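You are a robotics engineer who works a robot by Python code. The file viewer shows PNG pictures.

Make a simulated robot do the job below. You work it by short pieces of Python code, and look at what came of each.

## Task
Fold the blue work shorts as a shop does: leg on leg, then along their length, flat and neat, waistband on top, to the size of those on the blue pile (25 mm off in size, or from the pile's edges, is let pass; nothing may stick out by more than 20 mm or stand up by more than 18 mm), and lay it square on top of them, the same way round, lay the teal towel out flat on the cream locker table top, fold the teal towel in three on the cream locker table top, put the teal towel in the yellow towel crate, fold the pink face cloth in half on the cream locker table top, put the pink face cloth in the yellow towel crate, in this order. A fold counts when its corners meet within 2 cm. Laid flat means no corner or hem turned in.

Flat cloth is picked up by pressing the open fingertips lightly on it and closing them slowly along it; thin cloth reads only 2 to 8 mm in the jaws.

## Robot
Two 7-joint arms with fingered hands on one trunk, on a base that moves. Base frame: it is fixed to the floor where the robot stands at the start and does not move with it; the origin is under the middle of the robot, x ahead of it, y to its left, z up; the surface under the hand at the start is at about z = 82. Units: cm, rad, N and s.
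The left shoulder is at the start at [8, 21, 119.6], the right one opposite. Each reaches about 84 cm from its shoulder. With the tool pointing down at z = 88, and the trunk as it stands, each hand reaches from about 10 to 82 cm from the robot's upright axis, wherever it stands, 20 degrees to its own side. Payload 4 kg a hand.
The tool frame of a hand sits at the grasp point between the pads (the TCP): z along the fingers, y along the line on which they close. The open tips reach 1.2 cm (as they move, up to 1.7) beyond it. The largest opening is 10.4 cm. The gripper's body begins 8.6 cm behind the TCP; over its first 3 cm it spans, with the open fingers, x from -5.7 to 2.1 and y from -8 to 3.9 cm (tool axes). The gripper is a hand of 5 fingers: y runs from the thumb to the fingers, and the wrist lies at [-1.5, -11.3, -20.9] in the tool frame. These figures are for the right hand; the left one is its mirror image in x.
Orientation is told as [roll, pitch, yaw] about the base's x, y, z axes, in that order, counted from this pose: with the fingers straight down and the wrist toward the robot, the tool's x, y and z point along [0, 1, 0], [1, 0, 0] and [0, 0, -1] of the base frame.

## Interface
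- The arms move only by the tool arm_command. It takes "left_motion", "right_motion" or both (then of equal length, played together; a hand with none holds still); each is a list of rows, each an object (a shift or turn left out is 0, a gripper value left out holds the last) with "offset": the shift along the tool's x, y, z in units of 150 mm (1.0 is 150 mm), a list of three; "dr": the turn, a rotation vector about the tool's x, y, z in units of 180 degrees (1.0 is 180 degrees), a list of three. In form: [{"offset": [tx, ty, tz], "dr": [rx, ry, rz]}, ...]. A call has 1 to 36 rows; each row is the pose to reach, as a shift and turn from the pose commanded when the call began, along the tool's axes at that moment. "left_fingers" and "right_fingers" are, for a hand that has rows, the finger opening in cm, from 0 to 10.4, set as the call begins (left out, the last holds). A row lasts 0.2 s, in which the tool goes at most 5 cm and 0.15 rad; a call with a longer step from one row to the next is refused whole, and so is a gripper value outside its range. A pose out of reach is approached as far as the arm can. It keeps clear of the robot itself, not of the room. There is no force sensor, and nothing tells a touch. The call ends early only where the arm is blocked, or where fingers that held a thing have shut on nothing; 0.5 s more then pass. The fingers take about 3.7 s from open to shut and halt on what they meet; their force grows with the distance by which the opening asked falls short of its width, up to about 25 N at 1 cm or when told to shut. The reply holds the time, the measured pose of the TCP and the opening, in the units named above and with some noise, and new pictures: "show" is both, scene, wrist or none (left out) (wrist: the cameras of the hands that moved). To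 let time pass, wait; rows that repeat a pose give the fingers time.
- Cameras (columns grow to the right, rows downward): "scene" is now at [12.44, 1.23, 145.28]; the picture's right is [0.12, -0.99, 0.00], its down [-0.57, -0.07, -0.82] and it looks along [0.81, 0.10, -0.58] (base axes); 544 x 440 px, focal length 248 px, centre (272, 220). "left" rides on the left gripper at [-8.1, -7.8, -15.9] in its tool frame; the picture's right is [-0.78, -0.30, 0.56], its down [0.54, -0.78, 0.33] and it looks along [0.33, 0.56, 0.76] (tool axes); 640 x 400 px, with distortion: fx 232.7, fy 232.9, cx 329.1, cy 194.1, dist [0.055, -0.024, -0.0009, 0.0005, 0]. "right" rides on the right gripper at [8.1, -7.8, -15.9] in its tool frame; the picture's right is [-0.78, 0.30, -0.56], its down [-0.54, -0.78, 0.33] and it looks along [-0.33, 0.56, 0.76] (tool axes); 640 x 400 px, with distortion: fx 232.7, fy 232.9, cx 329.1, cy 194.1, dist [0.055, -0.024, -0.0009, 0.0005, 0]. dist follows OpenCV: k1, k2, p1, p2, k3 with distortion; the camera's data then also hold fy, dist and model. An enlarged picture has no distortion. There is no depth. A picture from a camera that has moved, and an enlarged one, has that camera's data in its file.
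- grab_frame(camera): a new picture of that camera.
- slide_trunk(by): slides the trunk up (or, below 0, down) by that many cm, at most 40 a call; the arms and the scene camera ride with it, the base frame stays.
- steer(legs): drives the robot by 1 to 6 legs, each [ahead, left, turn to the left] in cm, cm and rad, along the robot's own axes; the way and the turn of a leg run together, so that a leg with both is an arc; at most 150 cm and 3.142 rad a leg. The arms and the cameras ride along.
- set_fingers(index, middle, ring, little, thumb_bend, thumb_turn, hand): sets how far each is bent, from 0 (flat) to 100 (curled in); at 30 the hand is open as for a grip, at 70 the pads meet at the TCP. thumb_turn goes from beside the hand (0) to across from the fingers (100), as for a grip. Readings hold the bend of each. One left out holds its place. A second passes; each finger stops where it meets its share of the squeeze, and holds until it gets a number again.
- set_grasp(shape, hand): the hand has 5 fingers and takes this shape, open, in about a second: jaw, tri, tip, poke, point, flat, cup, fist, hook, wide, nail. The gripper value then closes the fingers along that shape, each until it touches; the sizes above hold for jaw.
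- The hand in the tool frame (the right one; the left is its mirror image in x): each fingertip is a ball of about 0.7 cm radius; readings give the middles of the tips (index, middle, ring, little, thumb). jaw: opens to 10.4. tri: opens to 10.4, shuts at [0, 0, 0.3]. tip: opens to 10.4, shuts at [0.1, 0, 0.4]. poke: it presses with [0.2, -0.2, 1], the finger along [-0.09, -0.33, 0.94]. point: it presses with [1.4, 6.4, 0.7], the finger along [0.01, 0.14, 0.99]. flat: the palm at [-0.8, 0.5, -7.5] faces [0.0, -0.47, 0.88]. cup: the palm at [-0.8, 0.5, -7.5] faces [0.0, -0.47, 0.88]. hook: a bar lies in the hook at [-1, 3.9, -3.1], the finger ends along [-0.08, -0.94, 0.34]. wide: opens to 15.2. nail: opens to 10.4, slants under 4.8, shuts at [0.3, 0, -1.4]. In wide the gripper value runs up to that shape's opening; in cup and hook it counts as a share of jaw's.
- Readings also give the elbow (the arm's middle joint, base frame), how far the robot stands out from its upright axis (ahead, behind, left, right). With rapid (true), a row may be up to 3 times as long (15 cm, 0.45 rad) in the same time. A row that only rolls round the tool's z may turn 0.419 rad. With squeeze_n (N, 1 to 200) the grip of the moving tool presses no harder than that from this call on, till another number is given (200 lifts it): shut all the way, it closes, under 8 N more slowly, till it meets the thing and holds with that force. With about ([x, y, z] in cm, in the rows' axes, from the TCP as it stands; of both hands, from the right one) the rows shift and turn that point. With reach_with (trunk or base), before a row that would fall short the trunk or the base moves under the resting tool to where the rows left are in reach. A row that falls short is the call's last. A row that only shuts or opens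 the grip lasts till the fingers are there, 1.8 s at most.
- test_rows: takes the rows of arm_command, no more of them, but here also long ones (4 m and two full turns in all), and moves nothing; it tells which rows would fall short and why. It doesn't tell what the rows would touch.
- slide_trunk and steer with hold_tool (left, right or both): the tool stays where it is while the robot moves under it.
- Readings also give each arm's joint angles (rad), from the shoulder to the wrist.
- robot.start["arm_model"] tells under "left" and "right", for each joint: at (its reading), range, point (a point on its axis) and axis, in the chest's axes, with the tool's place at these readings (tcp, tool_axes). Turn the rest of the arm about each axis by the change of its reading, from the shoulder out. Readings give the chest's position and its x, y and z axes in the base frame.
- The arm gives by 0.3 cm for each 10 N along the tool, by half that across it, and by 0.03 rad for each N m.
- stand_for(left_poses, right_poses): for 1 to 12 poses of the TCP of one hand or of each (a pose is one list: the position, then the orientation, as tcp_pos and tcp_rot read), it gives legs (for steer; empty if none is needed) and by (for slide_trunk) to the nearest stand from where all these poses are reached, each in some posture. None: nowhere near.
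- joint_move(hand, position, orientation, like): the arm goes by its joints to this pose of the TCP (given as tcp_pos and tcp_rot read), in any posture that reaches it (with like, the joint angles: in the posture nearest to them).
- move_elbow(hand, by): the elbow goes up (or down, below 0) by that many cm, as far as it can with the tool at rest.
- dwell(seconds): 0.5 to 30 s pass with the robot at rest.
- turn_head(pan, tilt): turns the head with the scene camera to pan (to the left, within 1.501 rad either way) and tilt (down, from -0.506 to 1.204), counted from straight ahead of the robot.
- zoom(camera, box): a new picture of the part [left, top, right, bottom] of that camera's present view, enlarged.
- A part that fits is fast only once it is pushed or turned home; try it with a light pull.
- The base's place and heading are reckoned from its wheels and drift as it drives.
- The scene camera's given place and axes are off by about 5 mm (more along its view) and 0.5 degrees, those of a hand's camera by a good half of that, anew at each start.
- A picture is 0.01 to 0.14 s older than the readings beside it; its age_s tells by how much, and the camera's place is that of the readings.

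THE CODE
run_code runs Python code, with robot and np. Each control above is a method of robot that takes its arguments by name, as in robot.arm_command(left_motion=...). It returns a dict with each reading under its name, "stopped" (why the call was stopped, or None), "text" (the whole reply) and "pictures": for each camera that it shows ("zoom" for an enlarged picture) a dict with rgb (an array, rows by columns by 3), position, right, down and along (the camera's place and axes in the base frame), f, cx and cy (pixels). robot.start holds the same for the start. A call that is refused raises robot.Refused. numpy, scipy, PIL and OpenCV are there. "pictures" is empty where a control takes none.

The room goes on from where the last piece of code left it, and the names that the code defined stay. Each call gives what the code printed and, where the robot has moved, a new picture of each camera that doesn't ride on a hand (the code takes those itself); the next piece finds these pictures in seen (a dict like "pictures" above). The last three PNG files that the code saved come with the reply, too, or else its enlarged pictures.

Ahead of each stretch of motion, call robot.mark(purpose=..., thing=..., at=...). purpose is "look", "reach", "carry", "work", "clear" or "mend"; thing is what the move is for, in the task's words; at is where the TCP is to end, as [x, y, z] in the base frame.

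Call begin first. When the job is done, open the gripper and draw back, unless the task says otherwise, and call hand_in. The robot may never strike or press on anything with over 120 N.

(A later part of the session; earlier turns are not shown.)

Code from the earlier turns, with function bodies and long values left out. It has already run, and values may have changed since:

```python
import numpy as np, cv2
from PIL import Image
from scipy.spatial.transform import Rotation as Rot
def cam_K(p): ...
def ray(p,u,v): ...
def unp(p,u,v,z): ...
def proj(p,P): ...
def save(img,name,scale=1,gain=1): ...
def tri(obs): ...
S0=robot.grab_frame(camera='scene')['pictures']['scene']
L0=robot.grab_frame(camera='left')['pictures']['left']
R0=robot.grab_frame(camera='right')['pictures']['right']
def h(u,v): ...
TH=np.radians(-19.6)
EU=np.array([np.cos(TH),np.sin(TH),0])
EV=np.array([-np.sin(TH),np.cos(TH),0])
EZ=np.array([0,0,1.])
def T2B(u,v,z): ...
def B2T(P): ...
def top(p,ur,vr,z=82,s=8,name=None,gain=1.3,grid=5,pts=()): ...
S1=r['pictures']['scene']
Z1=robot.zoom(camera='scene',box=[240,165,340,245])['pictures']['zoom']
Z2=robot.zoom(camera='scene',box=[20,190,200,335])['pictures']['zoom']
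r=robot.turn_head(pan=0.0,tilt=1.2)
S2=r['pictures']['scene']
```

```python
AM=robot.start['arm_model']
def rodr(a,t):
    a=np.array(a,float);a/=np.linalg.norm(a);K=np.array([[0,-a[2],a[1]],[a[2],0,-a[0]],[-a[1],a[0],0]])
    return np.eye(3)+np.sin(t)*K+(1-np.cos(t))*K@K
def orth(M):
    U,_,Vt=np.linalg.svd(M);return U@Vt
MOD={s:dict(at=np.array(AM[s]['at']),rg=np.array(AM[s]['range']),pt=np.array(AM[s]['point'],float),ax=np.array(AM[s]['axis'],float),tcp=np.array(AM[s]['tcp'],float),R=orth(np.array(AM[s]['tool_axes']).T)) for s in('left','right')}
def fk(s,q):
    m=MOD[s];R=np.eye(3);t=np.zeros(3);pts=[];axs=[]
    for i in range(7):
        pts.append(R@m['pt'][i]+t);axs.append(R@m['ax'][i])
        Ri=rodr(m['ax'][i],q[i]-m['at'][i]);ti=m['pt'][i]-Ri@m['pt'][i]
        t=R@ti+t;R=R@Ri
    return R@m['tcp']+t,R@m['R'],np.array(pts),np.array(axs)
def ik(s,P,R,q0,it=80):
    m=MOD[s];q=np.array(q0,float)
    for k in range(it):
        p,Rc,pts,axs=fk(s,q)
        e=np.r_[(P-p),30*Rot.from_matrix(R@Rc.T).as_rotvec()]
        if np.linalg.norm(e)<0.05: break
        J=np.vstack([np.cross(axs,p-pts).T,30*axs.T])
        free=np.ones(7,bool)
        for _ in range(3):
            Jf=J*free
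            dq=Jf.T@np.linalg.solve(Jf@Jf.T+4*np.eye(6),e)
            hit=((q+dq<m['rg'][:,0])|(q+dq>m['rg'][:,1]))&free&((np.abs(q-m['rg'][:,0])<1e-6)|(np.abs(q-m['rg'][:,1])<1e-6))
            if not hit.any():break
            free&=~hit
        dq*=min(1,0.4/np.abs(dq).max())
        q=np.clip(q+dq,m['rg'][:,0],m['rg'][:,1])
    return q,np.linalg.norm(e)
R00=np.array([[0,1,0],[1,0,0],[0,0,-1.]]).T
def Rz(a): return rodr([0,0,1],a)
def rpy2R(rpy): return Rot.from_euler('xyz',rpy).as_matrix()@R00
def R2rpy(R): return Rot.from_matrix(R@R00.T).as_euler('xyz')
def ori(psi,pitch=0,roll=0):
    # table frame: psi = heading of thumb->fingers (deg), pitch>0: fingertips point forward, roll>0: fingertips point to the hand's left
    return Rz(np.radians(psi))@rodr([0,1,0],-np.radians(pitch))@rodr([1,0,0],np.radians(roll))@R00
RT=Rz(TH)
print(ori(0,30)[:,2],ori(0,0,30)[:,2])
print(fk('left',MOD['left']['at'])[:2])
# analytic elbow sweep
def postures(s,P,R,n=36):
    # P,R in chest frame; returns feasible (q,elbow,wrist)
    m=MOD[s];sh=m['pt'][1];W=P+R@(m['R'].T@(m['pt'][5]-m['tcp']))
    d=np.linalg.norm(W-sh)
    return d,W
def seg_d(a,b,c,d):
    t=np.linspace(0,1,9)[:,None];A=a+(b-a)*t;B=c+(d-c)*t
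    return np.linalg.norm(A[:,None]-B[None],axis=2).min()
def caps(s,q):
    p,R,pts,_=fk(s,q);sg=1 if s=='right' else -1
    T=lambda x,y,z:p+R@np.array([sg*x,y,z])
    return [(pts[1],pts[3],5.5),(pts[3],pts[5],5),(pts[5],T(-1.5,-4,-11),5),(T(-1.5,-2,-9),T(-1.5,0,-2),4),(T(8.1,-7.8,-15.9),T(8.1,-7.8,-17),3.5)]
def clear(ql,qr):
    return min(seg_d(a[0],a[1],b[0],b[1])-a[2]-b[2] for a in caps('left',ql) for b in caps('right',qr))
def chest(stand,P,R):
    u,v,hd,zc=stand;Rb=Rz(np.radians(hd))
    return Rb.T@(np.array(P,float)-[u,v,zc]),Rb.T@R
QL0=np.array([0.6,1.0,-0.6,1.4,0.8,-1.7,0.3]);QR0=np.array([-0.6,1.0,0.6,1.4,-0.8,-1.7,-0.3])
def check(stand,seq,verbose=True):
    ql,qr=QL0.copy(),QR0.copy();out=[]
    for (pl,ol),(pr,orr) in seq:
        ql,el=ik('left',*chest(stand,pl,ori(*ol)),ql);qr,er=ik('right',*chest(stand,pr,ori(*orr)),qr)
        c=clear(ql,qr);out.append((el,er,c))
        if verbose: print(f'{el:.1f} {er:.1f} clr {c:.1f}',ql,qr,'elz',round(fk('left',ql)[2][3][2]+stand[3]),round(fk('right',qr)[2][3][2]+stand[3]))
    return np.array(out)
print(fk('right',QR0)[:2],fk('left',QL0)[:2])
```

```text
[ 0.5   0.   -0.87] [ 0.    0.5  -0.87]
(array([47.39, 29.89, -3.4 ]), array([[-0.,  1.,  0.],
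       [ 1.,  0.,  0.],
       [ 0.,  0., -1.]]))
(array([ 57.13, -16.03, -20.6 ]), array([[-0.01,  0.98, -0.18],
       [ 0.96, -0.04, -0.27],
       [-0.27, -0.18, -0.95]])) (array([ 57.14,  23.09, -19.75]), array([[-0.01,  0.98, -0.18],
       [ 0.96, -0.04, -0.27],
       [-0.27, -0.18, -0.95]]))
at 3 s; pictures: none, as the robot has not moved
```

```python
import itertools
def tilt(R,du=0,dv=0):
    # tilt fingertips toward +u by du and toward +v by dv (deg), in the table frame
    return rodr([1,0,0],np.radians(dv))@rodr([0,1,0],-np.radians(du))@R
rng=np.random.default_rng(0)
def ikm(s,P,R,q0):
    q,e=ik(s,P,R,q0,60)
    return q,e
def check2(stand,seq,verbose=True,q0=None):
    ql,qr=(QL0.copy(),QR0.copy()) if q0 is None else q0;out=[]
    for (pl,Rl),(pr,Rr) in seq:
        ql,el=ikm('left',*chest(stand,pl,Rl),ql);qr,er=ikm('right',*chest(stand,pr,Rr),qr)
        c=clear(ql,qr);out.append((el,er,c))
        if verbose: print(f'{el:.1f} {er:.1f} clr {c:.1f}',ql,qr,'elz',round(fk('left',ql)[2][3][2]+stand[3]),round(fk('right',qr)[2][3][2]+stand[3]))
    return np.array(out)
pick=[(([109.5,38.5,83.3],ori(-60)),([66.5,50.5,83.3],ori(85))),(([109.5,31,94],ori(-60)),([66.5,38,98],ori(85,10)))]
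place=[(([109.5,10,94],ori(-60)),([66.5,3,98],ori(85,20))),(([109.5,2,85],tilt(ori(-65),10,25)),([66.5,-10,85],ori(85,35)))]
for hd in(-25,-35):
  for v0 in (40,46,52,58):
    print('A',hd,v0);check2((35,v0,hd,118),pick)
  for v0 in (10,16,22,28):
    print('B',hd,v0);check2((35,v0,hd,118),place)
```

```text
A -25 40
0.0 0.0 clr 5.9 [ 0.49  1.09 -0.64  0.57  1.04 -1.12 -0.89] [-1.42  0.59  0.63  1.44  0.23 -1.62 -1.05] elz 103 92
0.0 0.0 clr 11.2 [ 0.36  1.27 -0.65  0.59  1.01 -1.23 -0.65] [-0.66  0.63  0.07  1.8   0.85 -2.01 -0.79] elz 108 93
A -25 46
0.0 0.0 clr 9.0 [ 0.35  1.13 -0.64  0.46  1.03 -1.04 -0.83] [-1.35  0.51  0.68  1.56  0.29 -1.73 -1.13] elz 104 91
0.0 0.0 clr 14.1 [ 0.2   1.35 -0.65  0.4   1.01 -1.14 -0.63] [-0.24  0.63 -0.23  1.82  1.1  -1.99 -0.77] elz 110 93
A -25 52
0.0 0.0 clr 11.7 [ 0.18  1.23 -0.62  0.25  1.05 -0.95 -0.82] [-1.26  0.46  0.73  1.65  0.34 -1.84 -1.24] elz 107 90
0.4 0.0 clr 15.8 [-0.    1.5  -0.63  0.03  1.04 -1.   -0.71] [ 0.05  0.67 -0.39  1.79  1.27 -2.   -0.83] elz 114 93
A -25 58
1.1 0.0 clr 13.9 [ 0.02  1.32 -0.6   0.03  1.07 -0.84 -0.83] [-1.13  0.43  0.77  1.69  0.38 -1.95 -1.36] elz 109 90
2.7 0.0 clr 18.4 [-0.09  1.5  -0.65  0.03  1.01 -0.92 -0.62] [ 0.36  0.76 -0.6   1.73  1.45 -1.97 -0.91] elz 114 95
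B -25 10
0.0 0.0 clr 6.5 [ 0.55  1.21 -0.61  0.73  1.02 -1.34 -0.75] [-1.21  1.77  1.9   1.82 -1.08 -2.01 -2.44] elz 106 125
0.0 0.0 clr 23.6 [ 0.22  1.22 -0.87  0.5   0.73 -1.12 -0.68] [-0.44  1.5   2.38  1.36 -1.35 -1.99 -2.89] elz 107 117
B -25 16
0.0 0.0 clr 12.9 [ 0.42  1.24 -0.63  0.65  1.   -1.27 -0.68] [-0.99  1.84  1.98  1.78 -1.29 -2.   -2.6 ] elz 107 127
0.0 0.0 clr 23.3 [-0.03  1.36 -0.84  0.09  0.78 -0.99 -0.73] [-0.25  1.49  2.38  1.21 -1.47 -2.01 -2.88] elz 111 117
B -25 22
0.0 0.0 clr 25.5 [ 0.28  1.3  -0.64  0.51  0.99 -1.19 -0.64] [ 0.27  0.64 -0.4   1.7   1.47 -2.   -0.98] elz 109 93
2.4 0.0 clr 23.9 [-0.13  1.38 -0.86  0.03  0.77 -0.93 -0.65] [ 0.67  0.68 -0.69  1.01  1.64 -1.99 -1.72] elz 111 94
B -25 28
0.0 0.0 clr 26.4 [ 0.1   1.42 -0.62  0.24  1.   -1.08 -0.66] [ 0.53  0.76 -0.6   1.58  1.62 -1.98 -1.09] elz 112 95
5.2 0.0 clr 23.0 [-0.21  1.38 -0.87  0.03  0.75 -0.88 -0.57] [ 0.72  0.88 -0.87  0.75  1.79 -2.01 -1.88] elz 111 98
A -35 40
0.0 0.0 clr 4.0 [ 0.78  0.97 -0.62  0.79  0.97 -1.21 -0.85] [-1.47  0.67  0.58  1.3   0.24 -1.6  -1.1 ] elz 100 93
0.0 0.0 clr 9.6 [ 0.64  1.16 -0.62  0.84  0.95 -1.33 -0.59] [-0.85  0.71  0.15  1.65  0.79 -2.01 -0.89] elz 105 94
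A -35 46
0.0 0.0 clr 7.5 [ 0.65  1.   -0.64  0.74  0.95 -1.14 -0.76] [-1.39  0.6   0.61  1.42  0.28 -1.72 -1.19] elz 101 92
0.0 0.0 clr 13.2 [ 0.5   1.21 -0.64  0.72  0.93 -1.25 -0.54] [-0.5   0.7  -0.1   1.66  1.02 -2.   -0.88] elz 106 94
A -35 52
0.0 0.0 clr 10.7 [ 0.51  1.06 -0.64  0.62  0.94 -1.06 -0.69] [-1.29  0.55  0.65  1.5   0.32 -1.82 -1.29] elz 102 92
0.0 0.0 clr 16.2 [ 0.35  1.3  -0.64  0.53  0.93 -1.16 -0.51] [-0.17  0.75 -0.35  1.63  1.23 -1.98 -0.91] elz 109 95
A -35 58
0.0 0.0 clr 13.6 [ 0.34  1.15 -0.63  0.42  0.96 -0.97 -0.67] [-1.17  0.53  0.68  1.54  0.34 -1.93 -1.41] elz 105 91
0.0 0.0 clr 17.9 [ 0.14  1.45 -0.62  0.15  0.96 -1.02 -0.59] [ 0.03  0.8  -0.44  1.56  1.35 -2.   -1.  ] elz 113 96
B -35 10
0.0 0.0 clr 4.7 [ 0.81  1.11 -0.58  0.92  0.98 -1.43 -0.73] [-1.3   1.75  1.9   1.66 -1.06 -1.98 -2.36] elz 103 124
0.0 0.0 clr 22.0 [ 0.54  1.1  -0.85  0.79  0.64 -1.24 -0.63] [-0.61  1.46  2.32  1.19 -1.25 -2.   -2.74] elz 103 116
B -35 16
0.0 0.0 clr 9.4 [ 0.7   1.14 -0.6   0.88  0.95 -1.37 -0.64] [-1.11  1.8   1.96  1.61 -1.22 -2.01 -2.5 ] elz 104 126
0.0 0.0 clr 25.3 [ 0.36  1.18 -0.85  0.59  0.66 -1.17 -0.58] [-0.41  1.45  2.35  1.03 -1.38 -2.01 -2.72] elz 106 116
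B -35 22
0.0 0.0 clr 15.3 [ 0.57  1.18 -0.62  0.79  0.93 -1.29 -0.57] [-0.9   1.84  2.03  1.53 -1.39 -2.01 -2.59] elz 105 127
0.0 0.0 clr 25.3 [ 0.13  1.32 -0.83  0.22  0.7  -1.04 -0.6 ] [-0.19  1.43  2.42  0.81 -1.53 -2.01 -2.66] elz 109 115
B -35 28
0.0 0.0 clr 26.4 [ 0.43  1.25 -0.63  0.64  0.92 -1.21 -0.52] [ 0.2   0.81 -0.46  1.41  1.53 -2.   -1.15] elz 107 96
2.2 0.0 clr 24.2 [-0.02  1.38 -0.83  0.03  0.71 -0.94 -0.58] [ 0.37  0.99 -0.78  0.48  1.74 -2.01 -1.98] elz 111 100
at 3 s; pictures: none, as the robot has not moved
```

```python
from scipy.interpolate import PchipInterpolator, CubicSpline
LAST=robot.start
CMD={}
def meas(s,r=None):
    r=r or LAST
    return np.array(r[s+'_tcp_pos'],float),rpy2R(r[s+'_tcp_rot'])
def sync(r=None,sides=('left','right')):
    for s in sides: CMD[s]=meas(s,r)
sync()
def cur(s):
    P,R=CMD[s];return B2T(P),RT.T@R
def status(r=None):
    r=r or LAST
    x,y,hd=r['robot x, y, heading'];b=B2T([x,y,0])
    print('t',r['time'],'stopped',r['stopped'],'stand',b[:2],round(np.degrees(hd-TH),1),'chest z',r['chest position'][2])
    for s in('left','right'):
        P,R=meas(s,r);Rt=RT.T@R
        print(s,'T',B2T(P),'err',B2T(P-CMD[s][0]),'rerr',round(float(Rot.from_matrix(R@CMD[s][1].T).magnitude()),3),'w',r[s+'_grip_width'],'psi',round(np.degrees(np.arctan2(Rt[1,1],Rt[0,1]))),'z',Rt[:,2],'elb',B2T(r[s+'_elbow']),'q',np.array(r[s+'_joint angles']))
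def stand(r=None):
    r=r or LAST;x,y,hd=r['robot x, y, heading'];b=B2T([x,y,0]);return (b[0],b[1],np.degrees(hd-TH),r['chest position'][2])
def sample(s,wps,n,ease=True):
    # wps: list of (frac,P,R) in table frame; start added at frac 0
    P0,R0_=cur(s);ts=[0]+[w[0] for w in wps];Ps=[P0]+[np.array(w[1],float) for w in wps];Rs=[R0_]
    for w in wps: Rs.append(Rs[-1] if w[2] is None else w[2])
    f=PchipInterpolator(ts,np.array(Ps))
    x=np.arange(1,n+1)/n
    if ease: x=0.35*x+0.65*(0.5-0.5*np.cos(np.pi*x))
    out=[]
    for t in x:
        t=min(t,ts[-1]);i=min(np.searchsorted(ts,t,side='right')-1,len(ts)-2);a=(t-ts[i])/(ts[i+1]-ts[i])
        d=Rot.from_matrix(Rs[i+1]@Rs[i].T).as_rotvec()
        out.append((f(t),Rot.from_rotvec(a*d).as_matrix()@Rs[i]))
    return out
def mkrows(s,poses):
    P0,R0_=CMD[s];rows=[]
    for P,R in poses:
        Pb=T2B(*P);Rb=RT@R
        rows.append({'offset':(R0_.T@(Pb-P0)/15).tolist(),'dr':(Rot.from_matrix(R0_.T@Rb).as_rotvec()/np.pi).tolist()})
    return rows
def maxstep(s,poses):
    seq=[cur(s)]+poses
    return max(np.linalg.norm(a[0]-b[0]) for a,b in zip(seq,seq[1:])),max(Rot.from_matrix(a[1]@b[1].T).magnitude() for a,b in zip(seq,seq[1:]))
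def plan(L=None,R=None,n=None,v=4.0,w=0.14,ease=True):
    W={k:x for k,x in(('left',L),('right',R)) if x is not None}
    for nn in ([n] if n else range(2,80)):
        PS={s:sample(s,W[s],nn,ease) for s in W}
        ms=[maxstep(s,PS[s]) for s in PS]
        if all(m[0]<=v and m[1]<=w for m in ms):break
    return PS
def test(PS,model=True):
    kw={s+'_motion':mkrows(s,PS[s][::max(1,int(np.ceil(len(PS[s])/36)))]) for s in PS}
    r=robot.test_rows(**kw);print('n',[len(x) for x in PS.values()],[np.round(maxstep(s,PS[s]),2) for s in PS],r['text'][:700])
    if model:
        n=len(next(iter(PS.values())));seq=[tuple(PS[s][i] if s in PS else cur(s) for s in('left','right')) for i in range(n)]
        o=check2(stand(),seq,False,(np.array(LAST['left_joint angles']),np.array(LAST['right_joint angles'])))
        print('model err',o[:,0].max().round(1),o[:,1].max().round(1),'min clr',o[:,2].min().round(1),'at',o[:,2].argmin())
def run(PS,lf=None,rf=None,show=None,quiet=False,**extra):
    global LAST
    n=len(next(iter(PS.values())))
    for i in range(0,n,36):
        kw={s+'_motion':mkrows(s,PS[s][i:i+36]) for s in PS}
        if lf is not None and i==0: kw['left_fingers']=lf
        if rf is not None and i==0: kw['right_fingers']=rf
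        if show: kw['show']=show
        r=robot.arm_command(**kw,**extra);LAST=r
        for s in PS:
            P,R=PS[s][i:i+36][-1];CMD[s]=(T2B(*P),RT@R)
        if r['stopped']:
            print('STOPPED',r['stopped'],r['text'][:500]);status();sync(r,PS.keys());return r
    if not quiet: status()
    return r
def drive(u,v,hd,via=(),**kw):
    global LAST
    cu,cv,ch,_=stand();legs=[]
    for (uu,vv,hh) in list(via)+[(u,v,hd)]:
        th=np.radians(hh-ch);d=(Rz(-np.radians(ch))@np.array([uu-cu,vv-cv,0]))[:2]
        if abs(th)>1e-4:
            A=np.array([[np.sin(th),-(1-np.cos(th))],[1-np.cos(th),np.sin(th)]])/th;d=np.linalg.solve(A,d)
        legs.append([float(d[0]),float(d[1]),float(th)]);cu,cv,ch=uu,vv,hh
    print('legs',np.round(legs,2))
    r=robot.steer(legs=legs,**kw);LAST=r;sync();status();return r
def body2T(stA,P,R,stB):
    # pose that the hand has at stand stB if it is to have P,R at stand stA
    p,Rr=chest((*stA[:3],0),P,R);Rb=Rz(np.radians(stB[2]));return Rb@p+[stB[0],stB[1],0],Rb@Rr
LAST=r;sync();status()
SA=(35,50,-35)
pl,Rl=body2T(SA,[108,38,100],ori(-60,5),stand());pr,Rr=body2T(SA,[68,49,100],ori(85,0),stand())
print(T2B(*pl),T2B(*pr))
PS=plan([(1,pl,Rl)],[(1,pr,Rr)]);test(PS)
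```

```text
t 2.9 stopped None stand [-0.08 -0.13] 19.5 chest z 119.64
left T [ 35.15  44.46 115.91] err [0. 0. 0.] rerr 0.0 w 10.37 psi 20 z [-0. -0. -1.] elb [  9.58  50.01 111.7 ] q [ 0.87  1.36 -0.59  1.77  1.02 -2.02  0.42]
right T [ 55.97   7.53 106.58] err [0. 0. 0.] rerr 0.0 w 10.37 psi 20 z [ 0. -0. -1.] elb [ 34.85  -5.74 100.6 ] q [-0.17  0.95 -0.05  1.67 -0.09 -1.99  0.15]
[ 66.59  31.87 100.  ] [ 27.5   17.98 100.  ]
n [21, 21] [array([1.6 , 0.03]), array([2.68, 0.14])] every row is in reach
left fingertips at the last pose, as now bent (base frame): [[71.5, 28.8, 100.3], [72.3, 30.3, 100.2], [73.1, 31.8, 100.7], [73.3, 33.4, 102.5], [61.2, 34.3, 99.4]]
right fingertips at the last pose, as now bent (base frame): [[23.9, 22.6, 99.8], [25.4, 23.5, 99.7], [26.8, 24.4, 100.1], [28.2, 24.9, 102.0], [30.3, 12.8, 99.9]]
model err 0.0 0.0 min clr 8.3 at 20
at 3 s; pictures: scene
```

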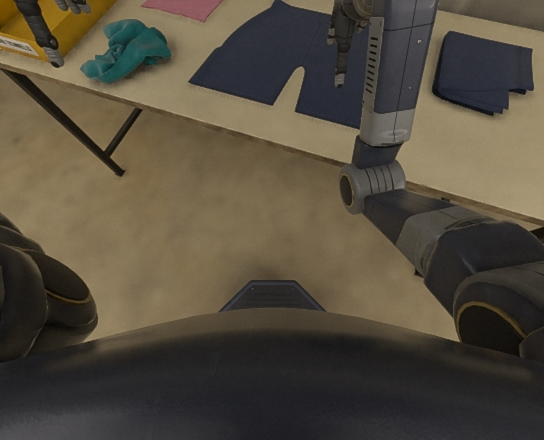

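```python
pr,Rr=body2T(SA,[68,48,96],ori(85,0),stand())
PS=plan([(1,pl,Rl)],[(1,pr,Rr)])
robot.mark(purpose='reach',thing='blue work shorts',at=T2B(*pr).tolist())
r=run(PS,lf=4.5,rf=4.5,show='wrist')
print(r['left_fingertips'],r['right_fingertips'],r['stands out'])
R1=r['pictures']['right'];L1=r['pictures']['left']
save(R1['rgb'],'a.png',2,1.4);save(L1['rgb'],'b.png',2,1.4);print(R1['position'])
```

```text
t 8.3 stopped None stand [-0.08 -0.13] 19.5 chest z 119.6
left T [ 52.02  52.34 100.13] err [-0.03 -0.02  0.13] rerr 0.004 w 4.44 psi -5 z [ 0.09 -0.01 -1.  ] elb [ 12.38  47.51 107.89] q [ 0.73  1.22 -0.83  1.03  1.13 -1.27 -0.41]
right T [20.62 25.45 96.11] err [-0.08 -0.13  0.11] rerr 0.004 w 4.55 psi 140 z [ 0.  0. -1.] elb [25.57 -2.04 96.  ] q [-0.63  0.73 -0.28  1.59  0.84 -1.89 -0.79]
[[-0.6, 2.98, 0.41], [1.09, 2.84, 0.49], [2.66, 2.92, 0.01], [4.32, 3.24, -1.17], [-0.04, -3.07, 0.31]] [[0.54, 2.89, 0.43], [-1.09, 2.97, 0.36], [-2.75, 2.99, 0.03], [-4.29, 3.31, -1.31], [0.02, -2.99, 0.3]] [73.0, 27.0, 48.0, 30.0]
[ 24.8    6.12 111.97]
at 8 s; pictures: scene, a.png, b.png
```

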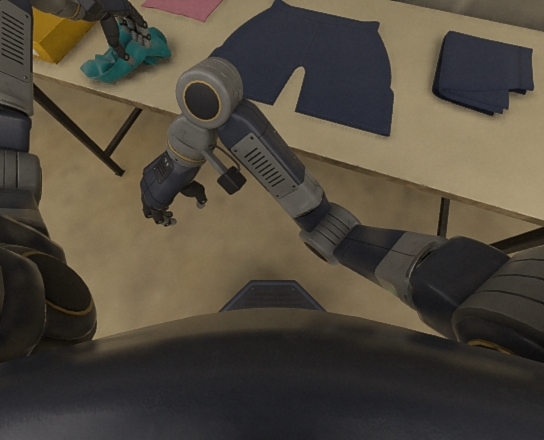

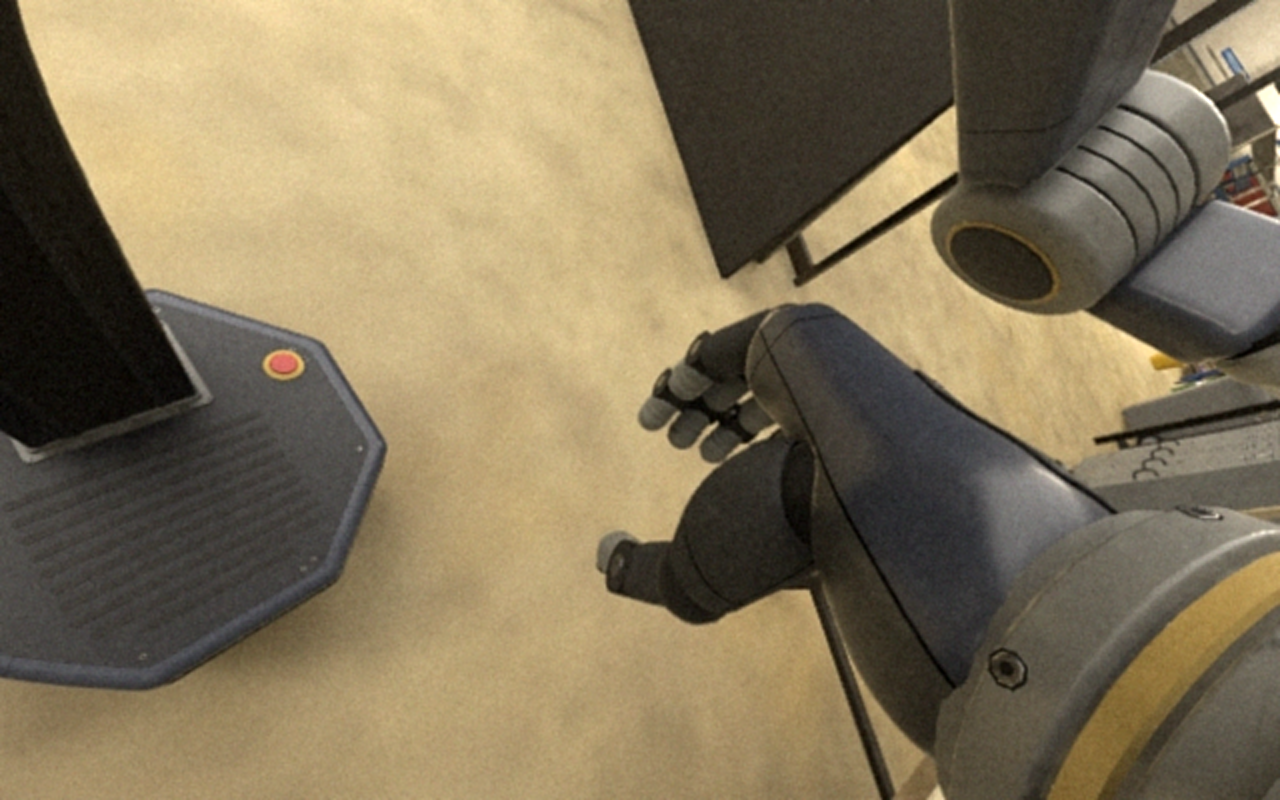

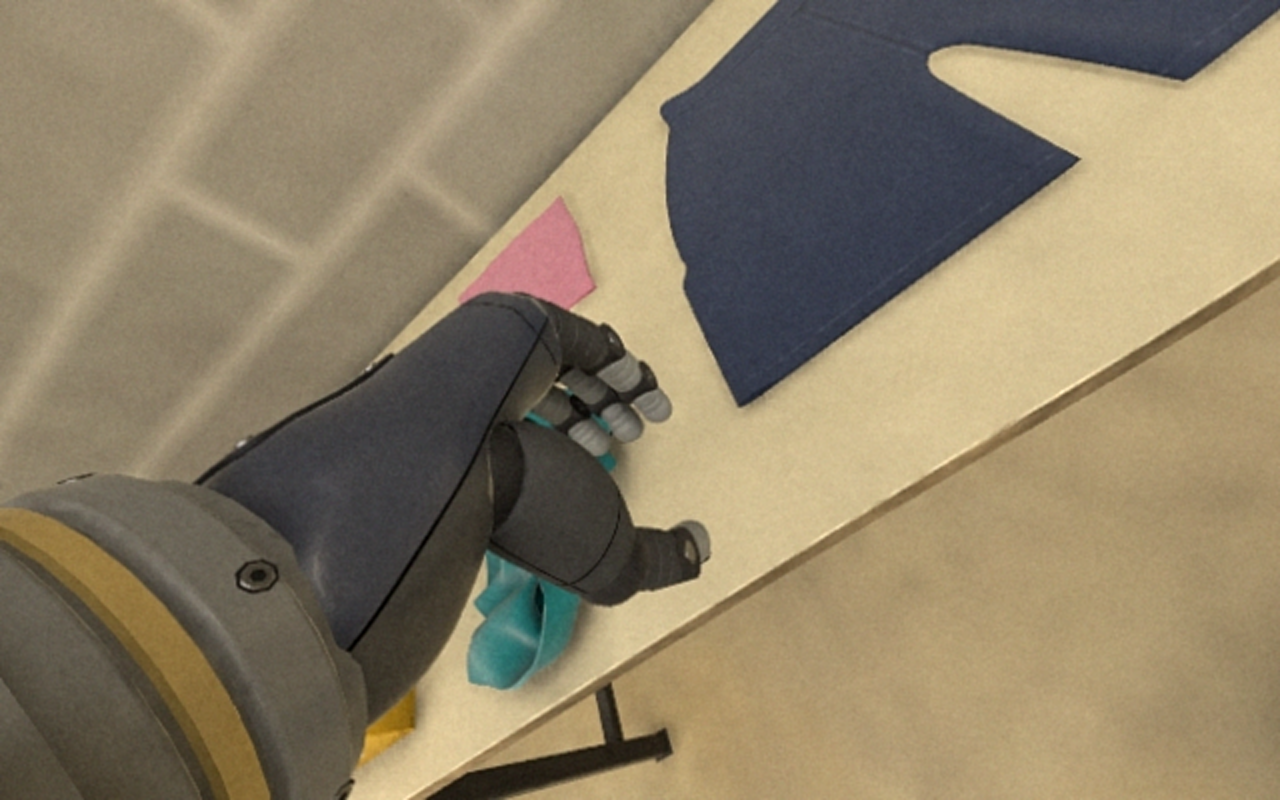

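```python
S3=seen['scene']
print(tri([(R1,*h(150,688)),(S2,*h(590,561))]),tri([(R1,*h(335,585)),(S2,*h(503,561))]))
for z in(20,25,30): print(z,unp(R1,*h(35,447),z),unp(R1,*h(197,393),z),unp(R1,*h(386,445),z),unp(R1,*h(155,291),z))
for z in(0,40,80): print('dark',z,B2T(unp(R1,*h(725,278),z)),B2T(unp(R1,*h(630,0),z)),B2T(unp(R1,*h(950,105),z)),'foot',B2T(unp(R1,*h(800,285),z)))
for name,l0,l1,r0 in [('hemLout',(752,307),(741,406),(180,40)),('hemLin',(1025,210),(1080,158),(436,328)),('hemRin',(1120,178),(1186,80),(491,389))]:
    X,e=tri([(L0,*h(*l0)),(L1,*h(*l1))]);print(name,B2T(X),e)
    X,e=tri([(L0,*h(*l0)),(L1,*h(*l1)),(R0,*h(*r0))]);print(name,B2T(X),e)
top(L1,(45,125),(0,90),s=10,name='a.png');top(S3,(45,130),(-60,100),s=7,name='b.png');
```

```text
(array([ 24.34, -10.39,  22.8 ]), [array([-0.7,  1. ]), array([-0.4,  0.3])]) (array([25.32,  9.99, 16.53]), [array([ 0.7, -0.7]), array([ 0.5, -0.2])])
20 [-9.25 -8.38 20.  ] [-9.38  8.1  20.  ] [ 9.37 25.2  20.  ] [-26.22  10.29  20.  ]
25 [-7.4  -7.59 25.  ] [-7.52  7.99 25.  ] [10.21 24.16 25.  ] [-23.45  10.06  25.  ]
30 [-5.55 -6.81 30.  ] [-5.66  7.88 30.  ] [11.05 23.12 30.  ] [-20.68   9.83  30.  ]
dark 0 [-51.53 154.13  -0.  ] [-190.27  152.79    0.  ] [-280.3   596.38    0.  ] foot [-50.63 203.63   0.  ]
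dark 40 [-25.51 104.1   40.  ] [-114.69  103.24   40.  ] [-172.55  388.36   40.  ] foot [-24.93 135.91  40.  ]
dark 80 [ 0.51 54.07 80.  ] [-39.1   53.69  80.  ] [-64.81 180.34  80.  ] foot [ 0.77 68.2  80.  ]
hemLout [63.44 51.3  84.16] [array([0., 0.]), array([-0., -0.])]
hemLout [64.15 51.58 82.95] [array([0.6, 0.2]), array([0.1, 0.6]), array([ 0.7, -1.3])]
hemLin [64.27 23.88 82.85] [array([-0.,  0.]), array([-0., -0.])]
hemLin [64.48 23.63 82.33] [array([1.2, 0.2]), array([0.3, 0.8]), array([ 0.6, -1.4])]
hemRin [64.23 17.08 82.73] [array([-0.1, -0.2]), array([0.3, 0.3])]
hemRin [64.53 16.7  82.15] [array([ 1.5, -0.3]), array([0.1, 1.2]), array([ 0.3, -1.1])]
at 8 s; pictures: a.png, b.png
```

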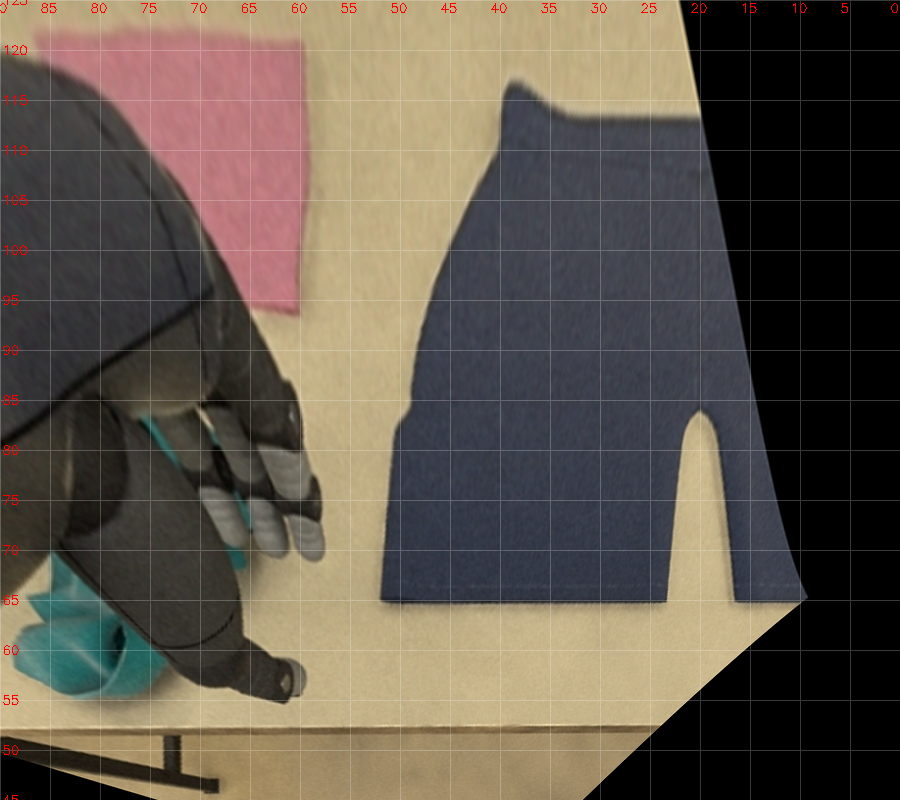

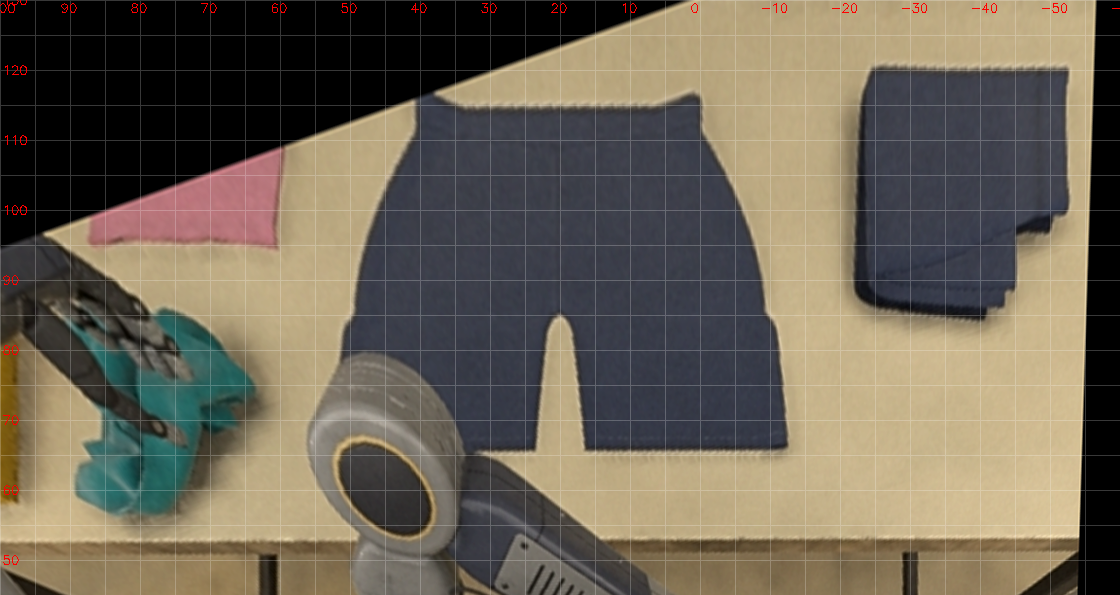

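```python
SA=(37,50,-35)
robot.mark(purpose='reach',thing='blue work shorts',at=T2B(110,38,100).tolist())
r=drive(*SA)
r=robot.turn_head(pan=0.15,tilt=0.9);LAST=r
S4=r['pictures']['scene']
L2=robot.grab_frame(camera='left')['pictures']['left'];R2=robot.grab_frame(camera='right')['pictures']['right']
save(np.vstack([L2['rgb'],R2['rgb']]),'a.png',1.6,1.4)
save(np.hstack([top(L2,(55,125),(0,65),s=9,name='x.png',z=82.4),top(R2,(55,125),(0,65),s=9,name='x.png',z=82.4)]),'b.png')
top(S4,(45,130),(-60,100),s=7,name='c.png');
```

```text
legs [[31.16 56.79 -0.95]]
t 12.3 stopped None stand [37.73 50.28] -34.1 chest z 119.6
left T [110.78  39.62 100.04] err [0. 0. 0.] rerr 0.0 w 4.44 psi -59 z [ 0.04 -0.08 -1.  ] elb [ 83.31  68.62 107.8 ] q [ 0.73  1.21 -0.83  1.04  1.13 -1.27 -0.41]
right T [70.56 48.92 96.11] err [0. 0. 0.] rerr 0.0 w 4.55 psi 86 z [ 0.  0. -1.] elb [51.29 28.56 96.  ] q [-0.63  0.73 -0.28  1.59  0.84 -1.89 -0.79]
at 13 s; pictures: scene, x.png, b.png, c.png
```

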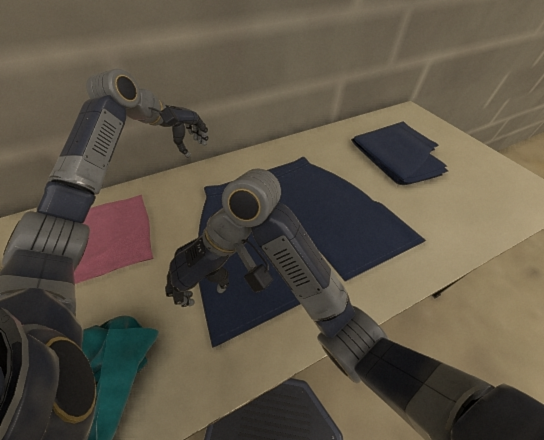

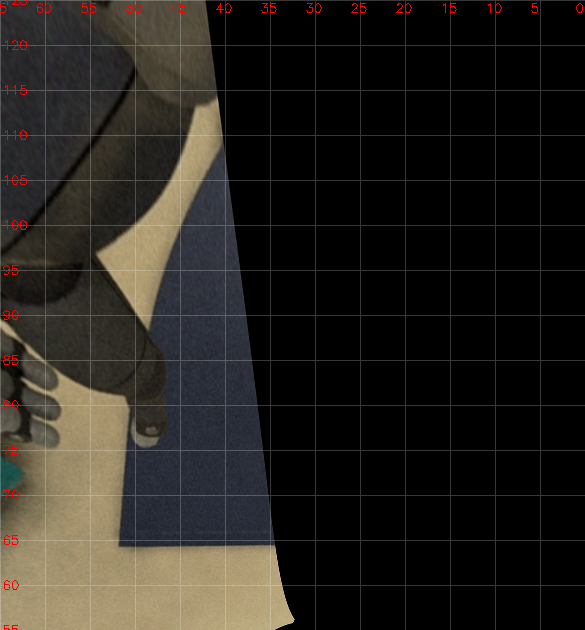

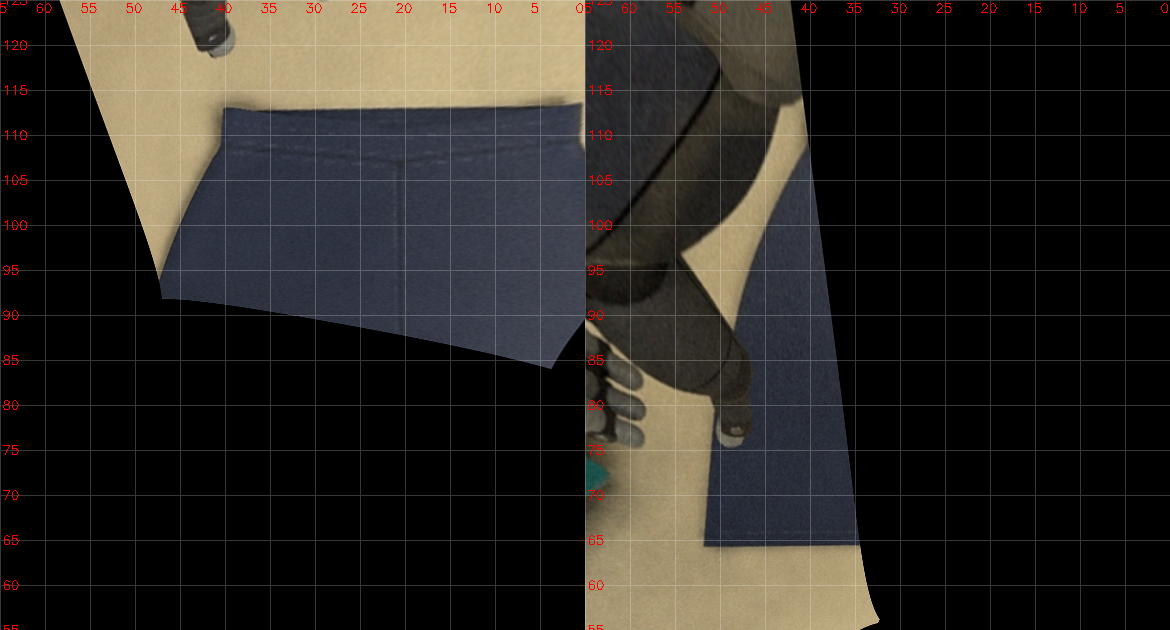

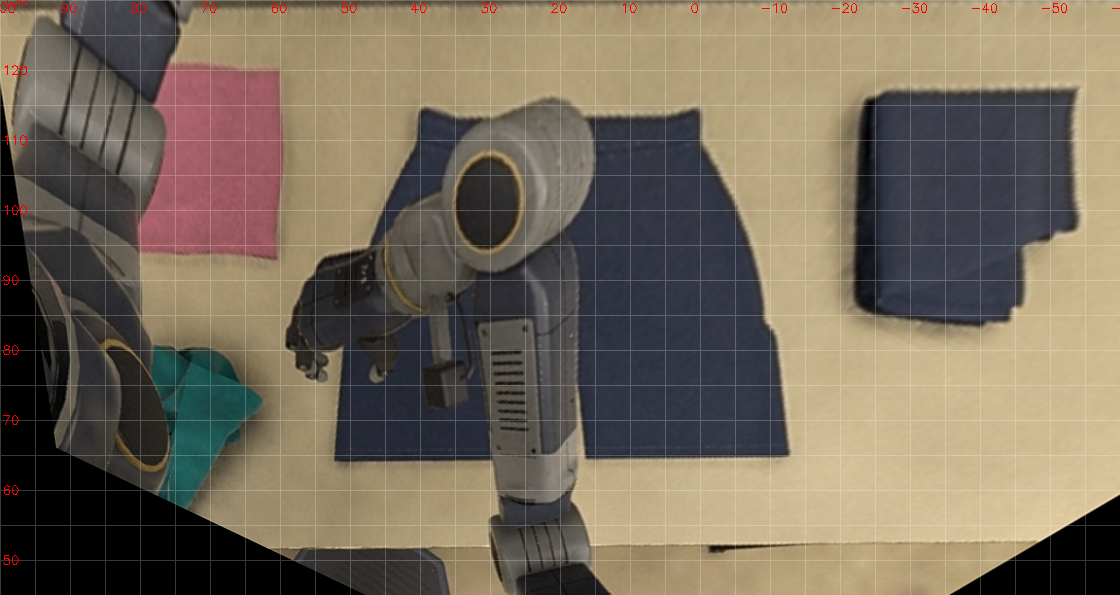

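```python
def wr(r,name='a.png',scale=1.5,gain=1.5):
    ims=[r['pictures'][s]['rgb'] for s in('left','right') if s in r['pictures']]
    save(np.vstack(ims),name,scale,gain)
def grab(c): return robot.grab_frame(camera=c)['pictures'][c]
def zoomat(cam,P,half=40,name=None,gain=1.6,scale=1.5):
    p=grab(cam);uv=proj(p,T2B(*P))[0];H,W=p['rgb'].shape[:2];a=half*W/H
    x0=np.clip(uv[0]-a,0,W-2*a);y0=np.clip(uv[1]-half,0,H-2*half)
    z=robot.zoom(camera=cam,box=[int(x0),int(y0),int(x0+2*a),int(y0+2*half)])['pictures']['zoom']
    if name: save(z['rgb'],name,scale,gain)
    return z
ZR2=zoomat('right',[64.3,51.8,82.3],40);ZL2=zoomat('left',[111,38,82.3],50)
PS=plan([(1,[109.3,39.6,87],ori(-75,4))],[(1,[66.8,50.85,87],ori(87,-1))]);test(PS)
robot.mark(purpose='reach',thing='blue work shorts',at=T2B(109.3,39.6,83.2).tolist())
r=run(PS,show='wrist');L3=r['pictures']['left'];R3=r['pictures']['right'];wr(r)
ZR3=zoomat('right',[64.3,51.8,82.3],70);ZL3=zoomat('left',[111,38,82.3],80)
save(np.vstack([np.hstack([ZL2['rgb'],ZL3['rgb']]),np.hstack([ZR2['rgb'],ZR3['rgb']])]),'b.png',1,1.8)
print(ZL2['rgb'].shape)
```

```text
n [5, 5] [array([3.55, 0.08]), array([2.72, 0.01])] every row is in reach
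left fingertips at the last pose, as now bent (base frame): [[115.4, -2.2, 86.9], [117.1, -2.4, 86.9], [118.7, -2.6, 87.3], [120.2, -2.9, 88.5], [116.4, 3.6, 86.5]]
right fingertips at the last pose, as now bent (base frame): [[80.5, 28.4, 86.5], [82.1, 27.8, 86.5], [83.6, 27.2, 87.0], [85.2, 26.9, 88.2], [78.8, 22.7, 86.7]]
model err 0.0 0.0 min clr 11.4 at 0
t 14.8 stopped None stand [37.74 50.28] -34.1 chest z 119.63
left T [109.27  39.58  86.97] err [-0.03 -0.02 -0.03] rerr 0.004 w 4.44 psi -75 z [ 0.02 -0.07 -1.  ] elb [ 81.19  67.12 103.5 ] q [ 0.69  1.05 -0.84  0.81  1.26 -1.18 -0.93]
right T [66.71 50.82 87.  ] err [-0.09 -0.03  0.  ] rerr 0.003 w 4.55 psi 87 z [ 0.   -0.02 -1.  ] elb [44.69 28.33 92.1 ] q [-0.64  0.47 -0.36  1.63  0.73 -1.71 -0.89]
(397, 640, 3)
at 15 s; pictures: scene, a.png, b.png
```

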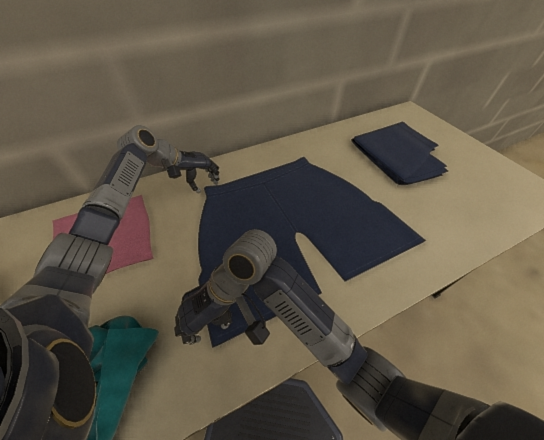

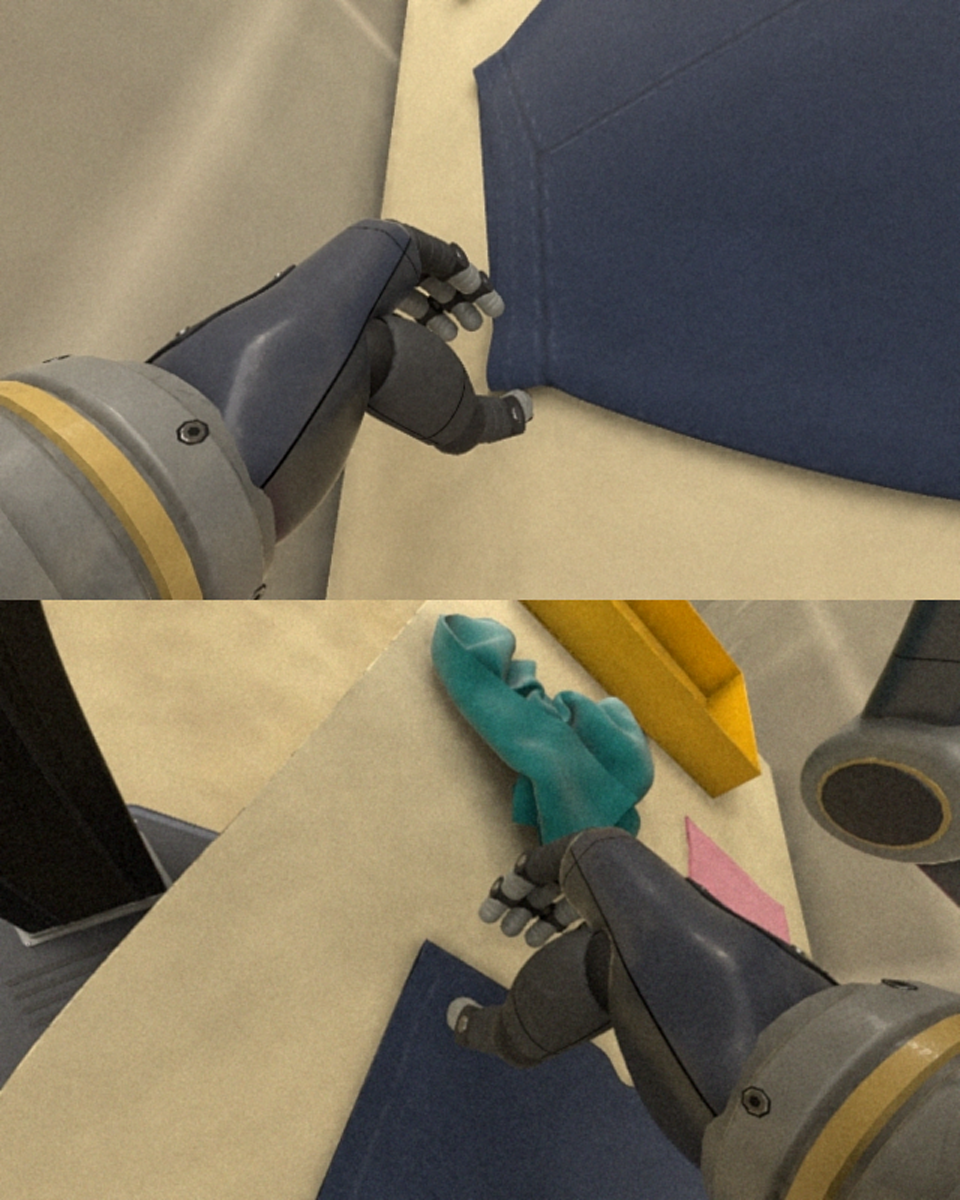

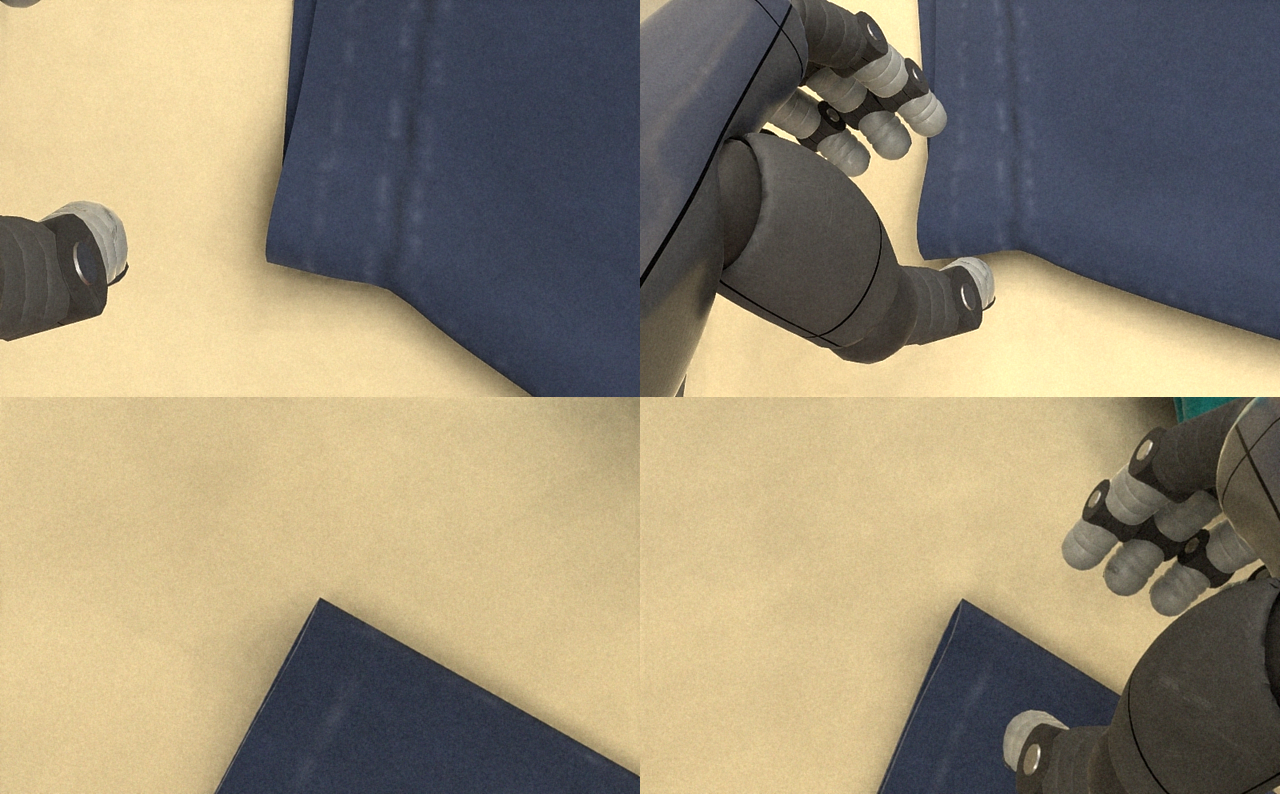

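```python
X,e=tri([(ZR2,320,598-397),(ZR3,963-640,599-397)]);print('hem',B2T(X),e)
X,e=tri([(ZL2,388,288),(ZL3,1020-640,250)]);print('waist notch',B2T(X),e)
X,e=tri([(ZL2,267,262),(ZL3,924-640,260)]);print('waist corner',B2T(X),e)
ZS=zoomat('scene',[64.3,51.8,82.3],37);ZS2=zoomat('scene',[111,39,82.3],37)
save(np.hstack([ZS['rgb'],ZS2['rgb']]),'a.png',1,1.8);print(ZS['rgb'].shape)
print(proj(ZS,T2B(64.3,51.8,82.3)))
P,R=meas('right')
print([np.round(proj(ZR3,P+R@np.array(t))[0]+[640,397]) for t in LAST['right_fingertips']])
P,R=meas('left')
print([np.round(proj(ZL3,P+R@np.array(t))[0]+[640,0]) for t in LAST['left_fingertips']])
```

```text
hem [64.3  51.67 82.74] [array([-0.1,  0.3]), array([ 0.1, -0.3])]
waist notch [108.71  40.5   82.42] [array([ 1.3, -0.9]), array([-0.9,  1.1])]
waist corner [112.52  40.31  83.21] [array([ 0.9, -1. ]), array([-0.7,  1.1])]
(440, 544, 3)
[[273.86 222.07]]
[array([1090.,  544.]), array([1132.,  568.]), array([1176.,  590.]), array([1241.,  595.]), array([1043.,  730.])]
[array([930., 121.]), array([897., 148.]), array([857., 165.]), array([801., 172.]), array([973., 290.])]
at 15 s; pictures: a.png
```

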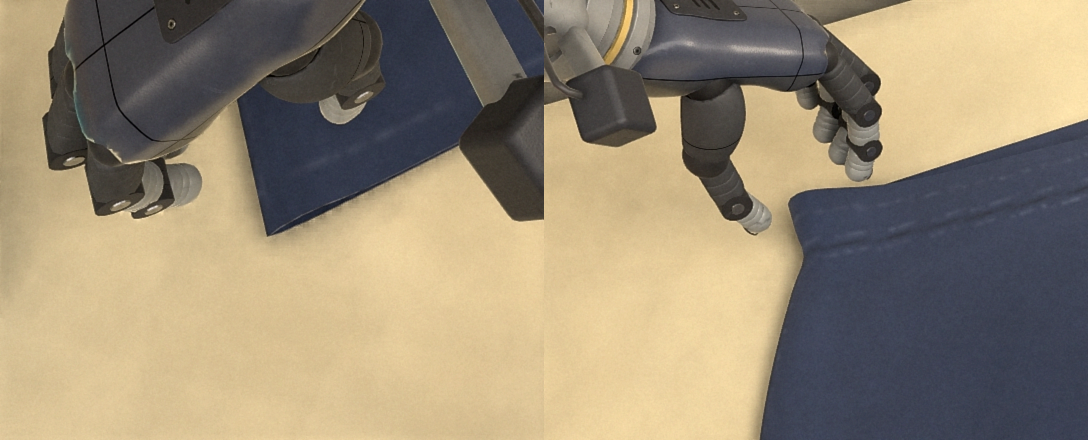

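```python
def tips(s,r=None):
    r=r or LAST;P,R=meas(s,r);return np.array([B2T(P+R@np.array(t)) for t in r[s+'_fingertips']])
def zs(r=None):
    for s in('left','right'):
        P,R=meas(s,r);print(s,'cmd',CMD[s][0][2].round(2),'dz',(P[2]-CMD[s][0][2]).round(2),'tip z',tips(s,r)[:,2],'w',(r or LAST)[s+'_grip_width'],(r or LAST)[s+'_bend'])
r=run(plan([(1,[109.3,39.6,83.3],None)],[(1,[66.8,50.7,83.3],None)],n=4),quiet=True);zs()
```

```text
left cmd 83.3 dz 0.13 tip z [83.24 83.15 83.63 84.83 82.9 ] w 4.44 [53.0, 53.0, 53.0, 52.0, 53.0, 100.0]
right cmd 83.3 dz 0.06 tip z [82.88 82.95 83.28 84.62 83.11] w 4.55 [53.0, 53.0, 52.0, 52.0, 52.0, 100.0]
at 16 s; pictures: scene
```

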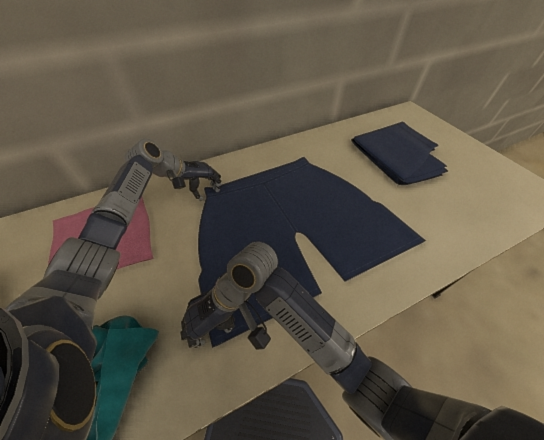

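```python
r=run(plan([(1,[109.3,39.6,83.0],None)],[(1,[66.8,50.7,83.0],None)],n=1),quiet=True);zs();status()
def handz(name='a.png',half=75,gain=1.7,sides=('left','right')):
    ims=[]
    for s in sides:
        z=zoomat(s,B2T(meas(s)[0]),half);ims.append(z['rgb'])
    for s in sides:
        z=zoomat('scene',B2T(meas(s)[0]),37);ims.append(cv2.copyMakeBorder(z['rgb'],0,0,0,640-z['rgb'].shape[1],cv2.BORDER_CONSTANT))
    n=len(sides);hh=min(i.shape[0] for i in ims[:n])
    a=np.hstack([cv2.resize(i,(640,400)) for i in ims[:n]]);b=np.hstack([cv2.resize(i,(640,440)) for i in ims[n:]])
    save(np.vstack([a,b]),name,1,gain)
handz()
```

```text
left cmd 83.0 dz 0.4 tip z [83.2  83.12 83.61 84.81 82.87] w 4.49 [53.0, 53.0, 53.0, 52.0, 53.0, 100.0]
right cmd 83.0 dz 0.32 tip z [82.83 82.91 83.24 84.58 83.08] w 4.58 [53.0, 53.0, 52.0, 52.0, 52.0, 100.0]
t 16.5 stopped None stand [37.74 50.28] -34.1 chest z 119.66
left T [109.28  39.52  83.4 ] err [-0.02 -0.08  0.4 ] rerr 0.005 w 4.49 psi -75 z [ 0.02 -0.07 -1.  ] elb [ 80.64  66.29 102.6 ] q [ 0.65  1.01 -0.82  0.72  1.26 -1.11 -1.02]
right T [66.73 50.68 83.32] err [-0.07 -0.02  0.32] rerr 0.004 w 4.58 psi 87 z [ 0.   -0.02 -1.  ] elb [42.95 28.14 91.4 ] q [-0.62  0.41 -0.37  1.57  0.7  -1.62 -0.97]
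at 16 s; pictures: scene, a.png
```

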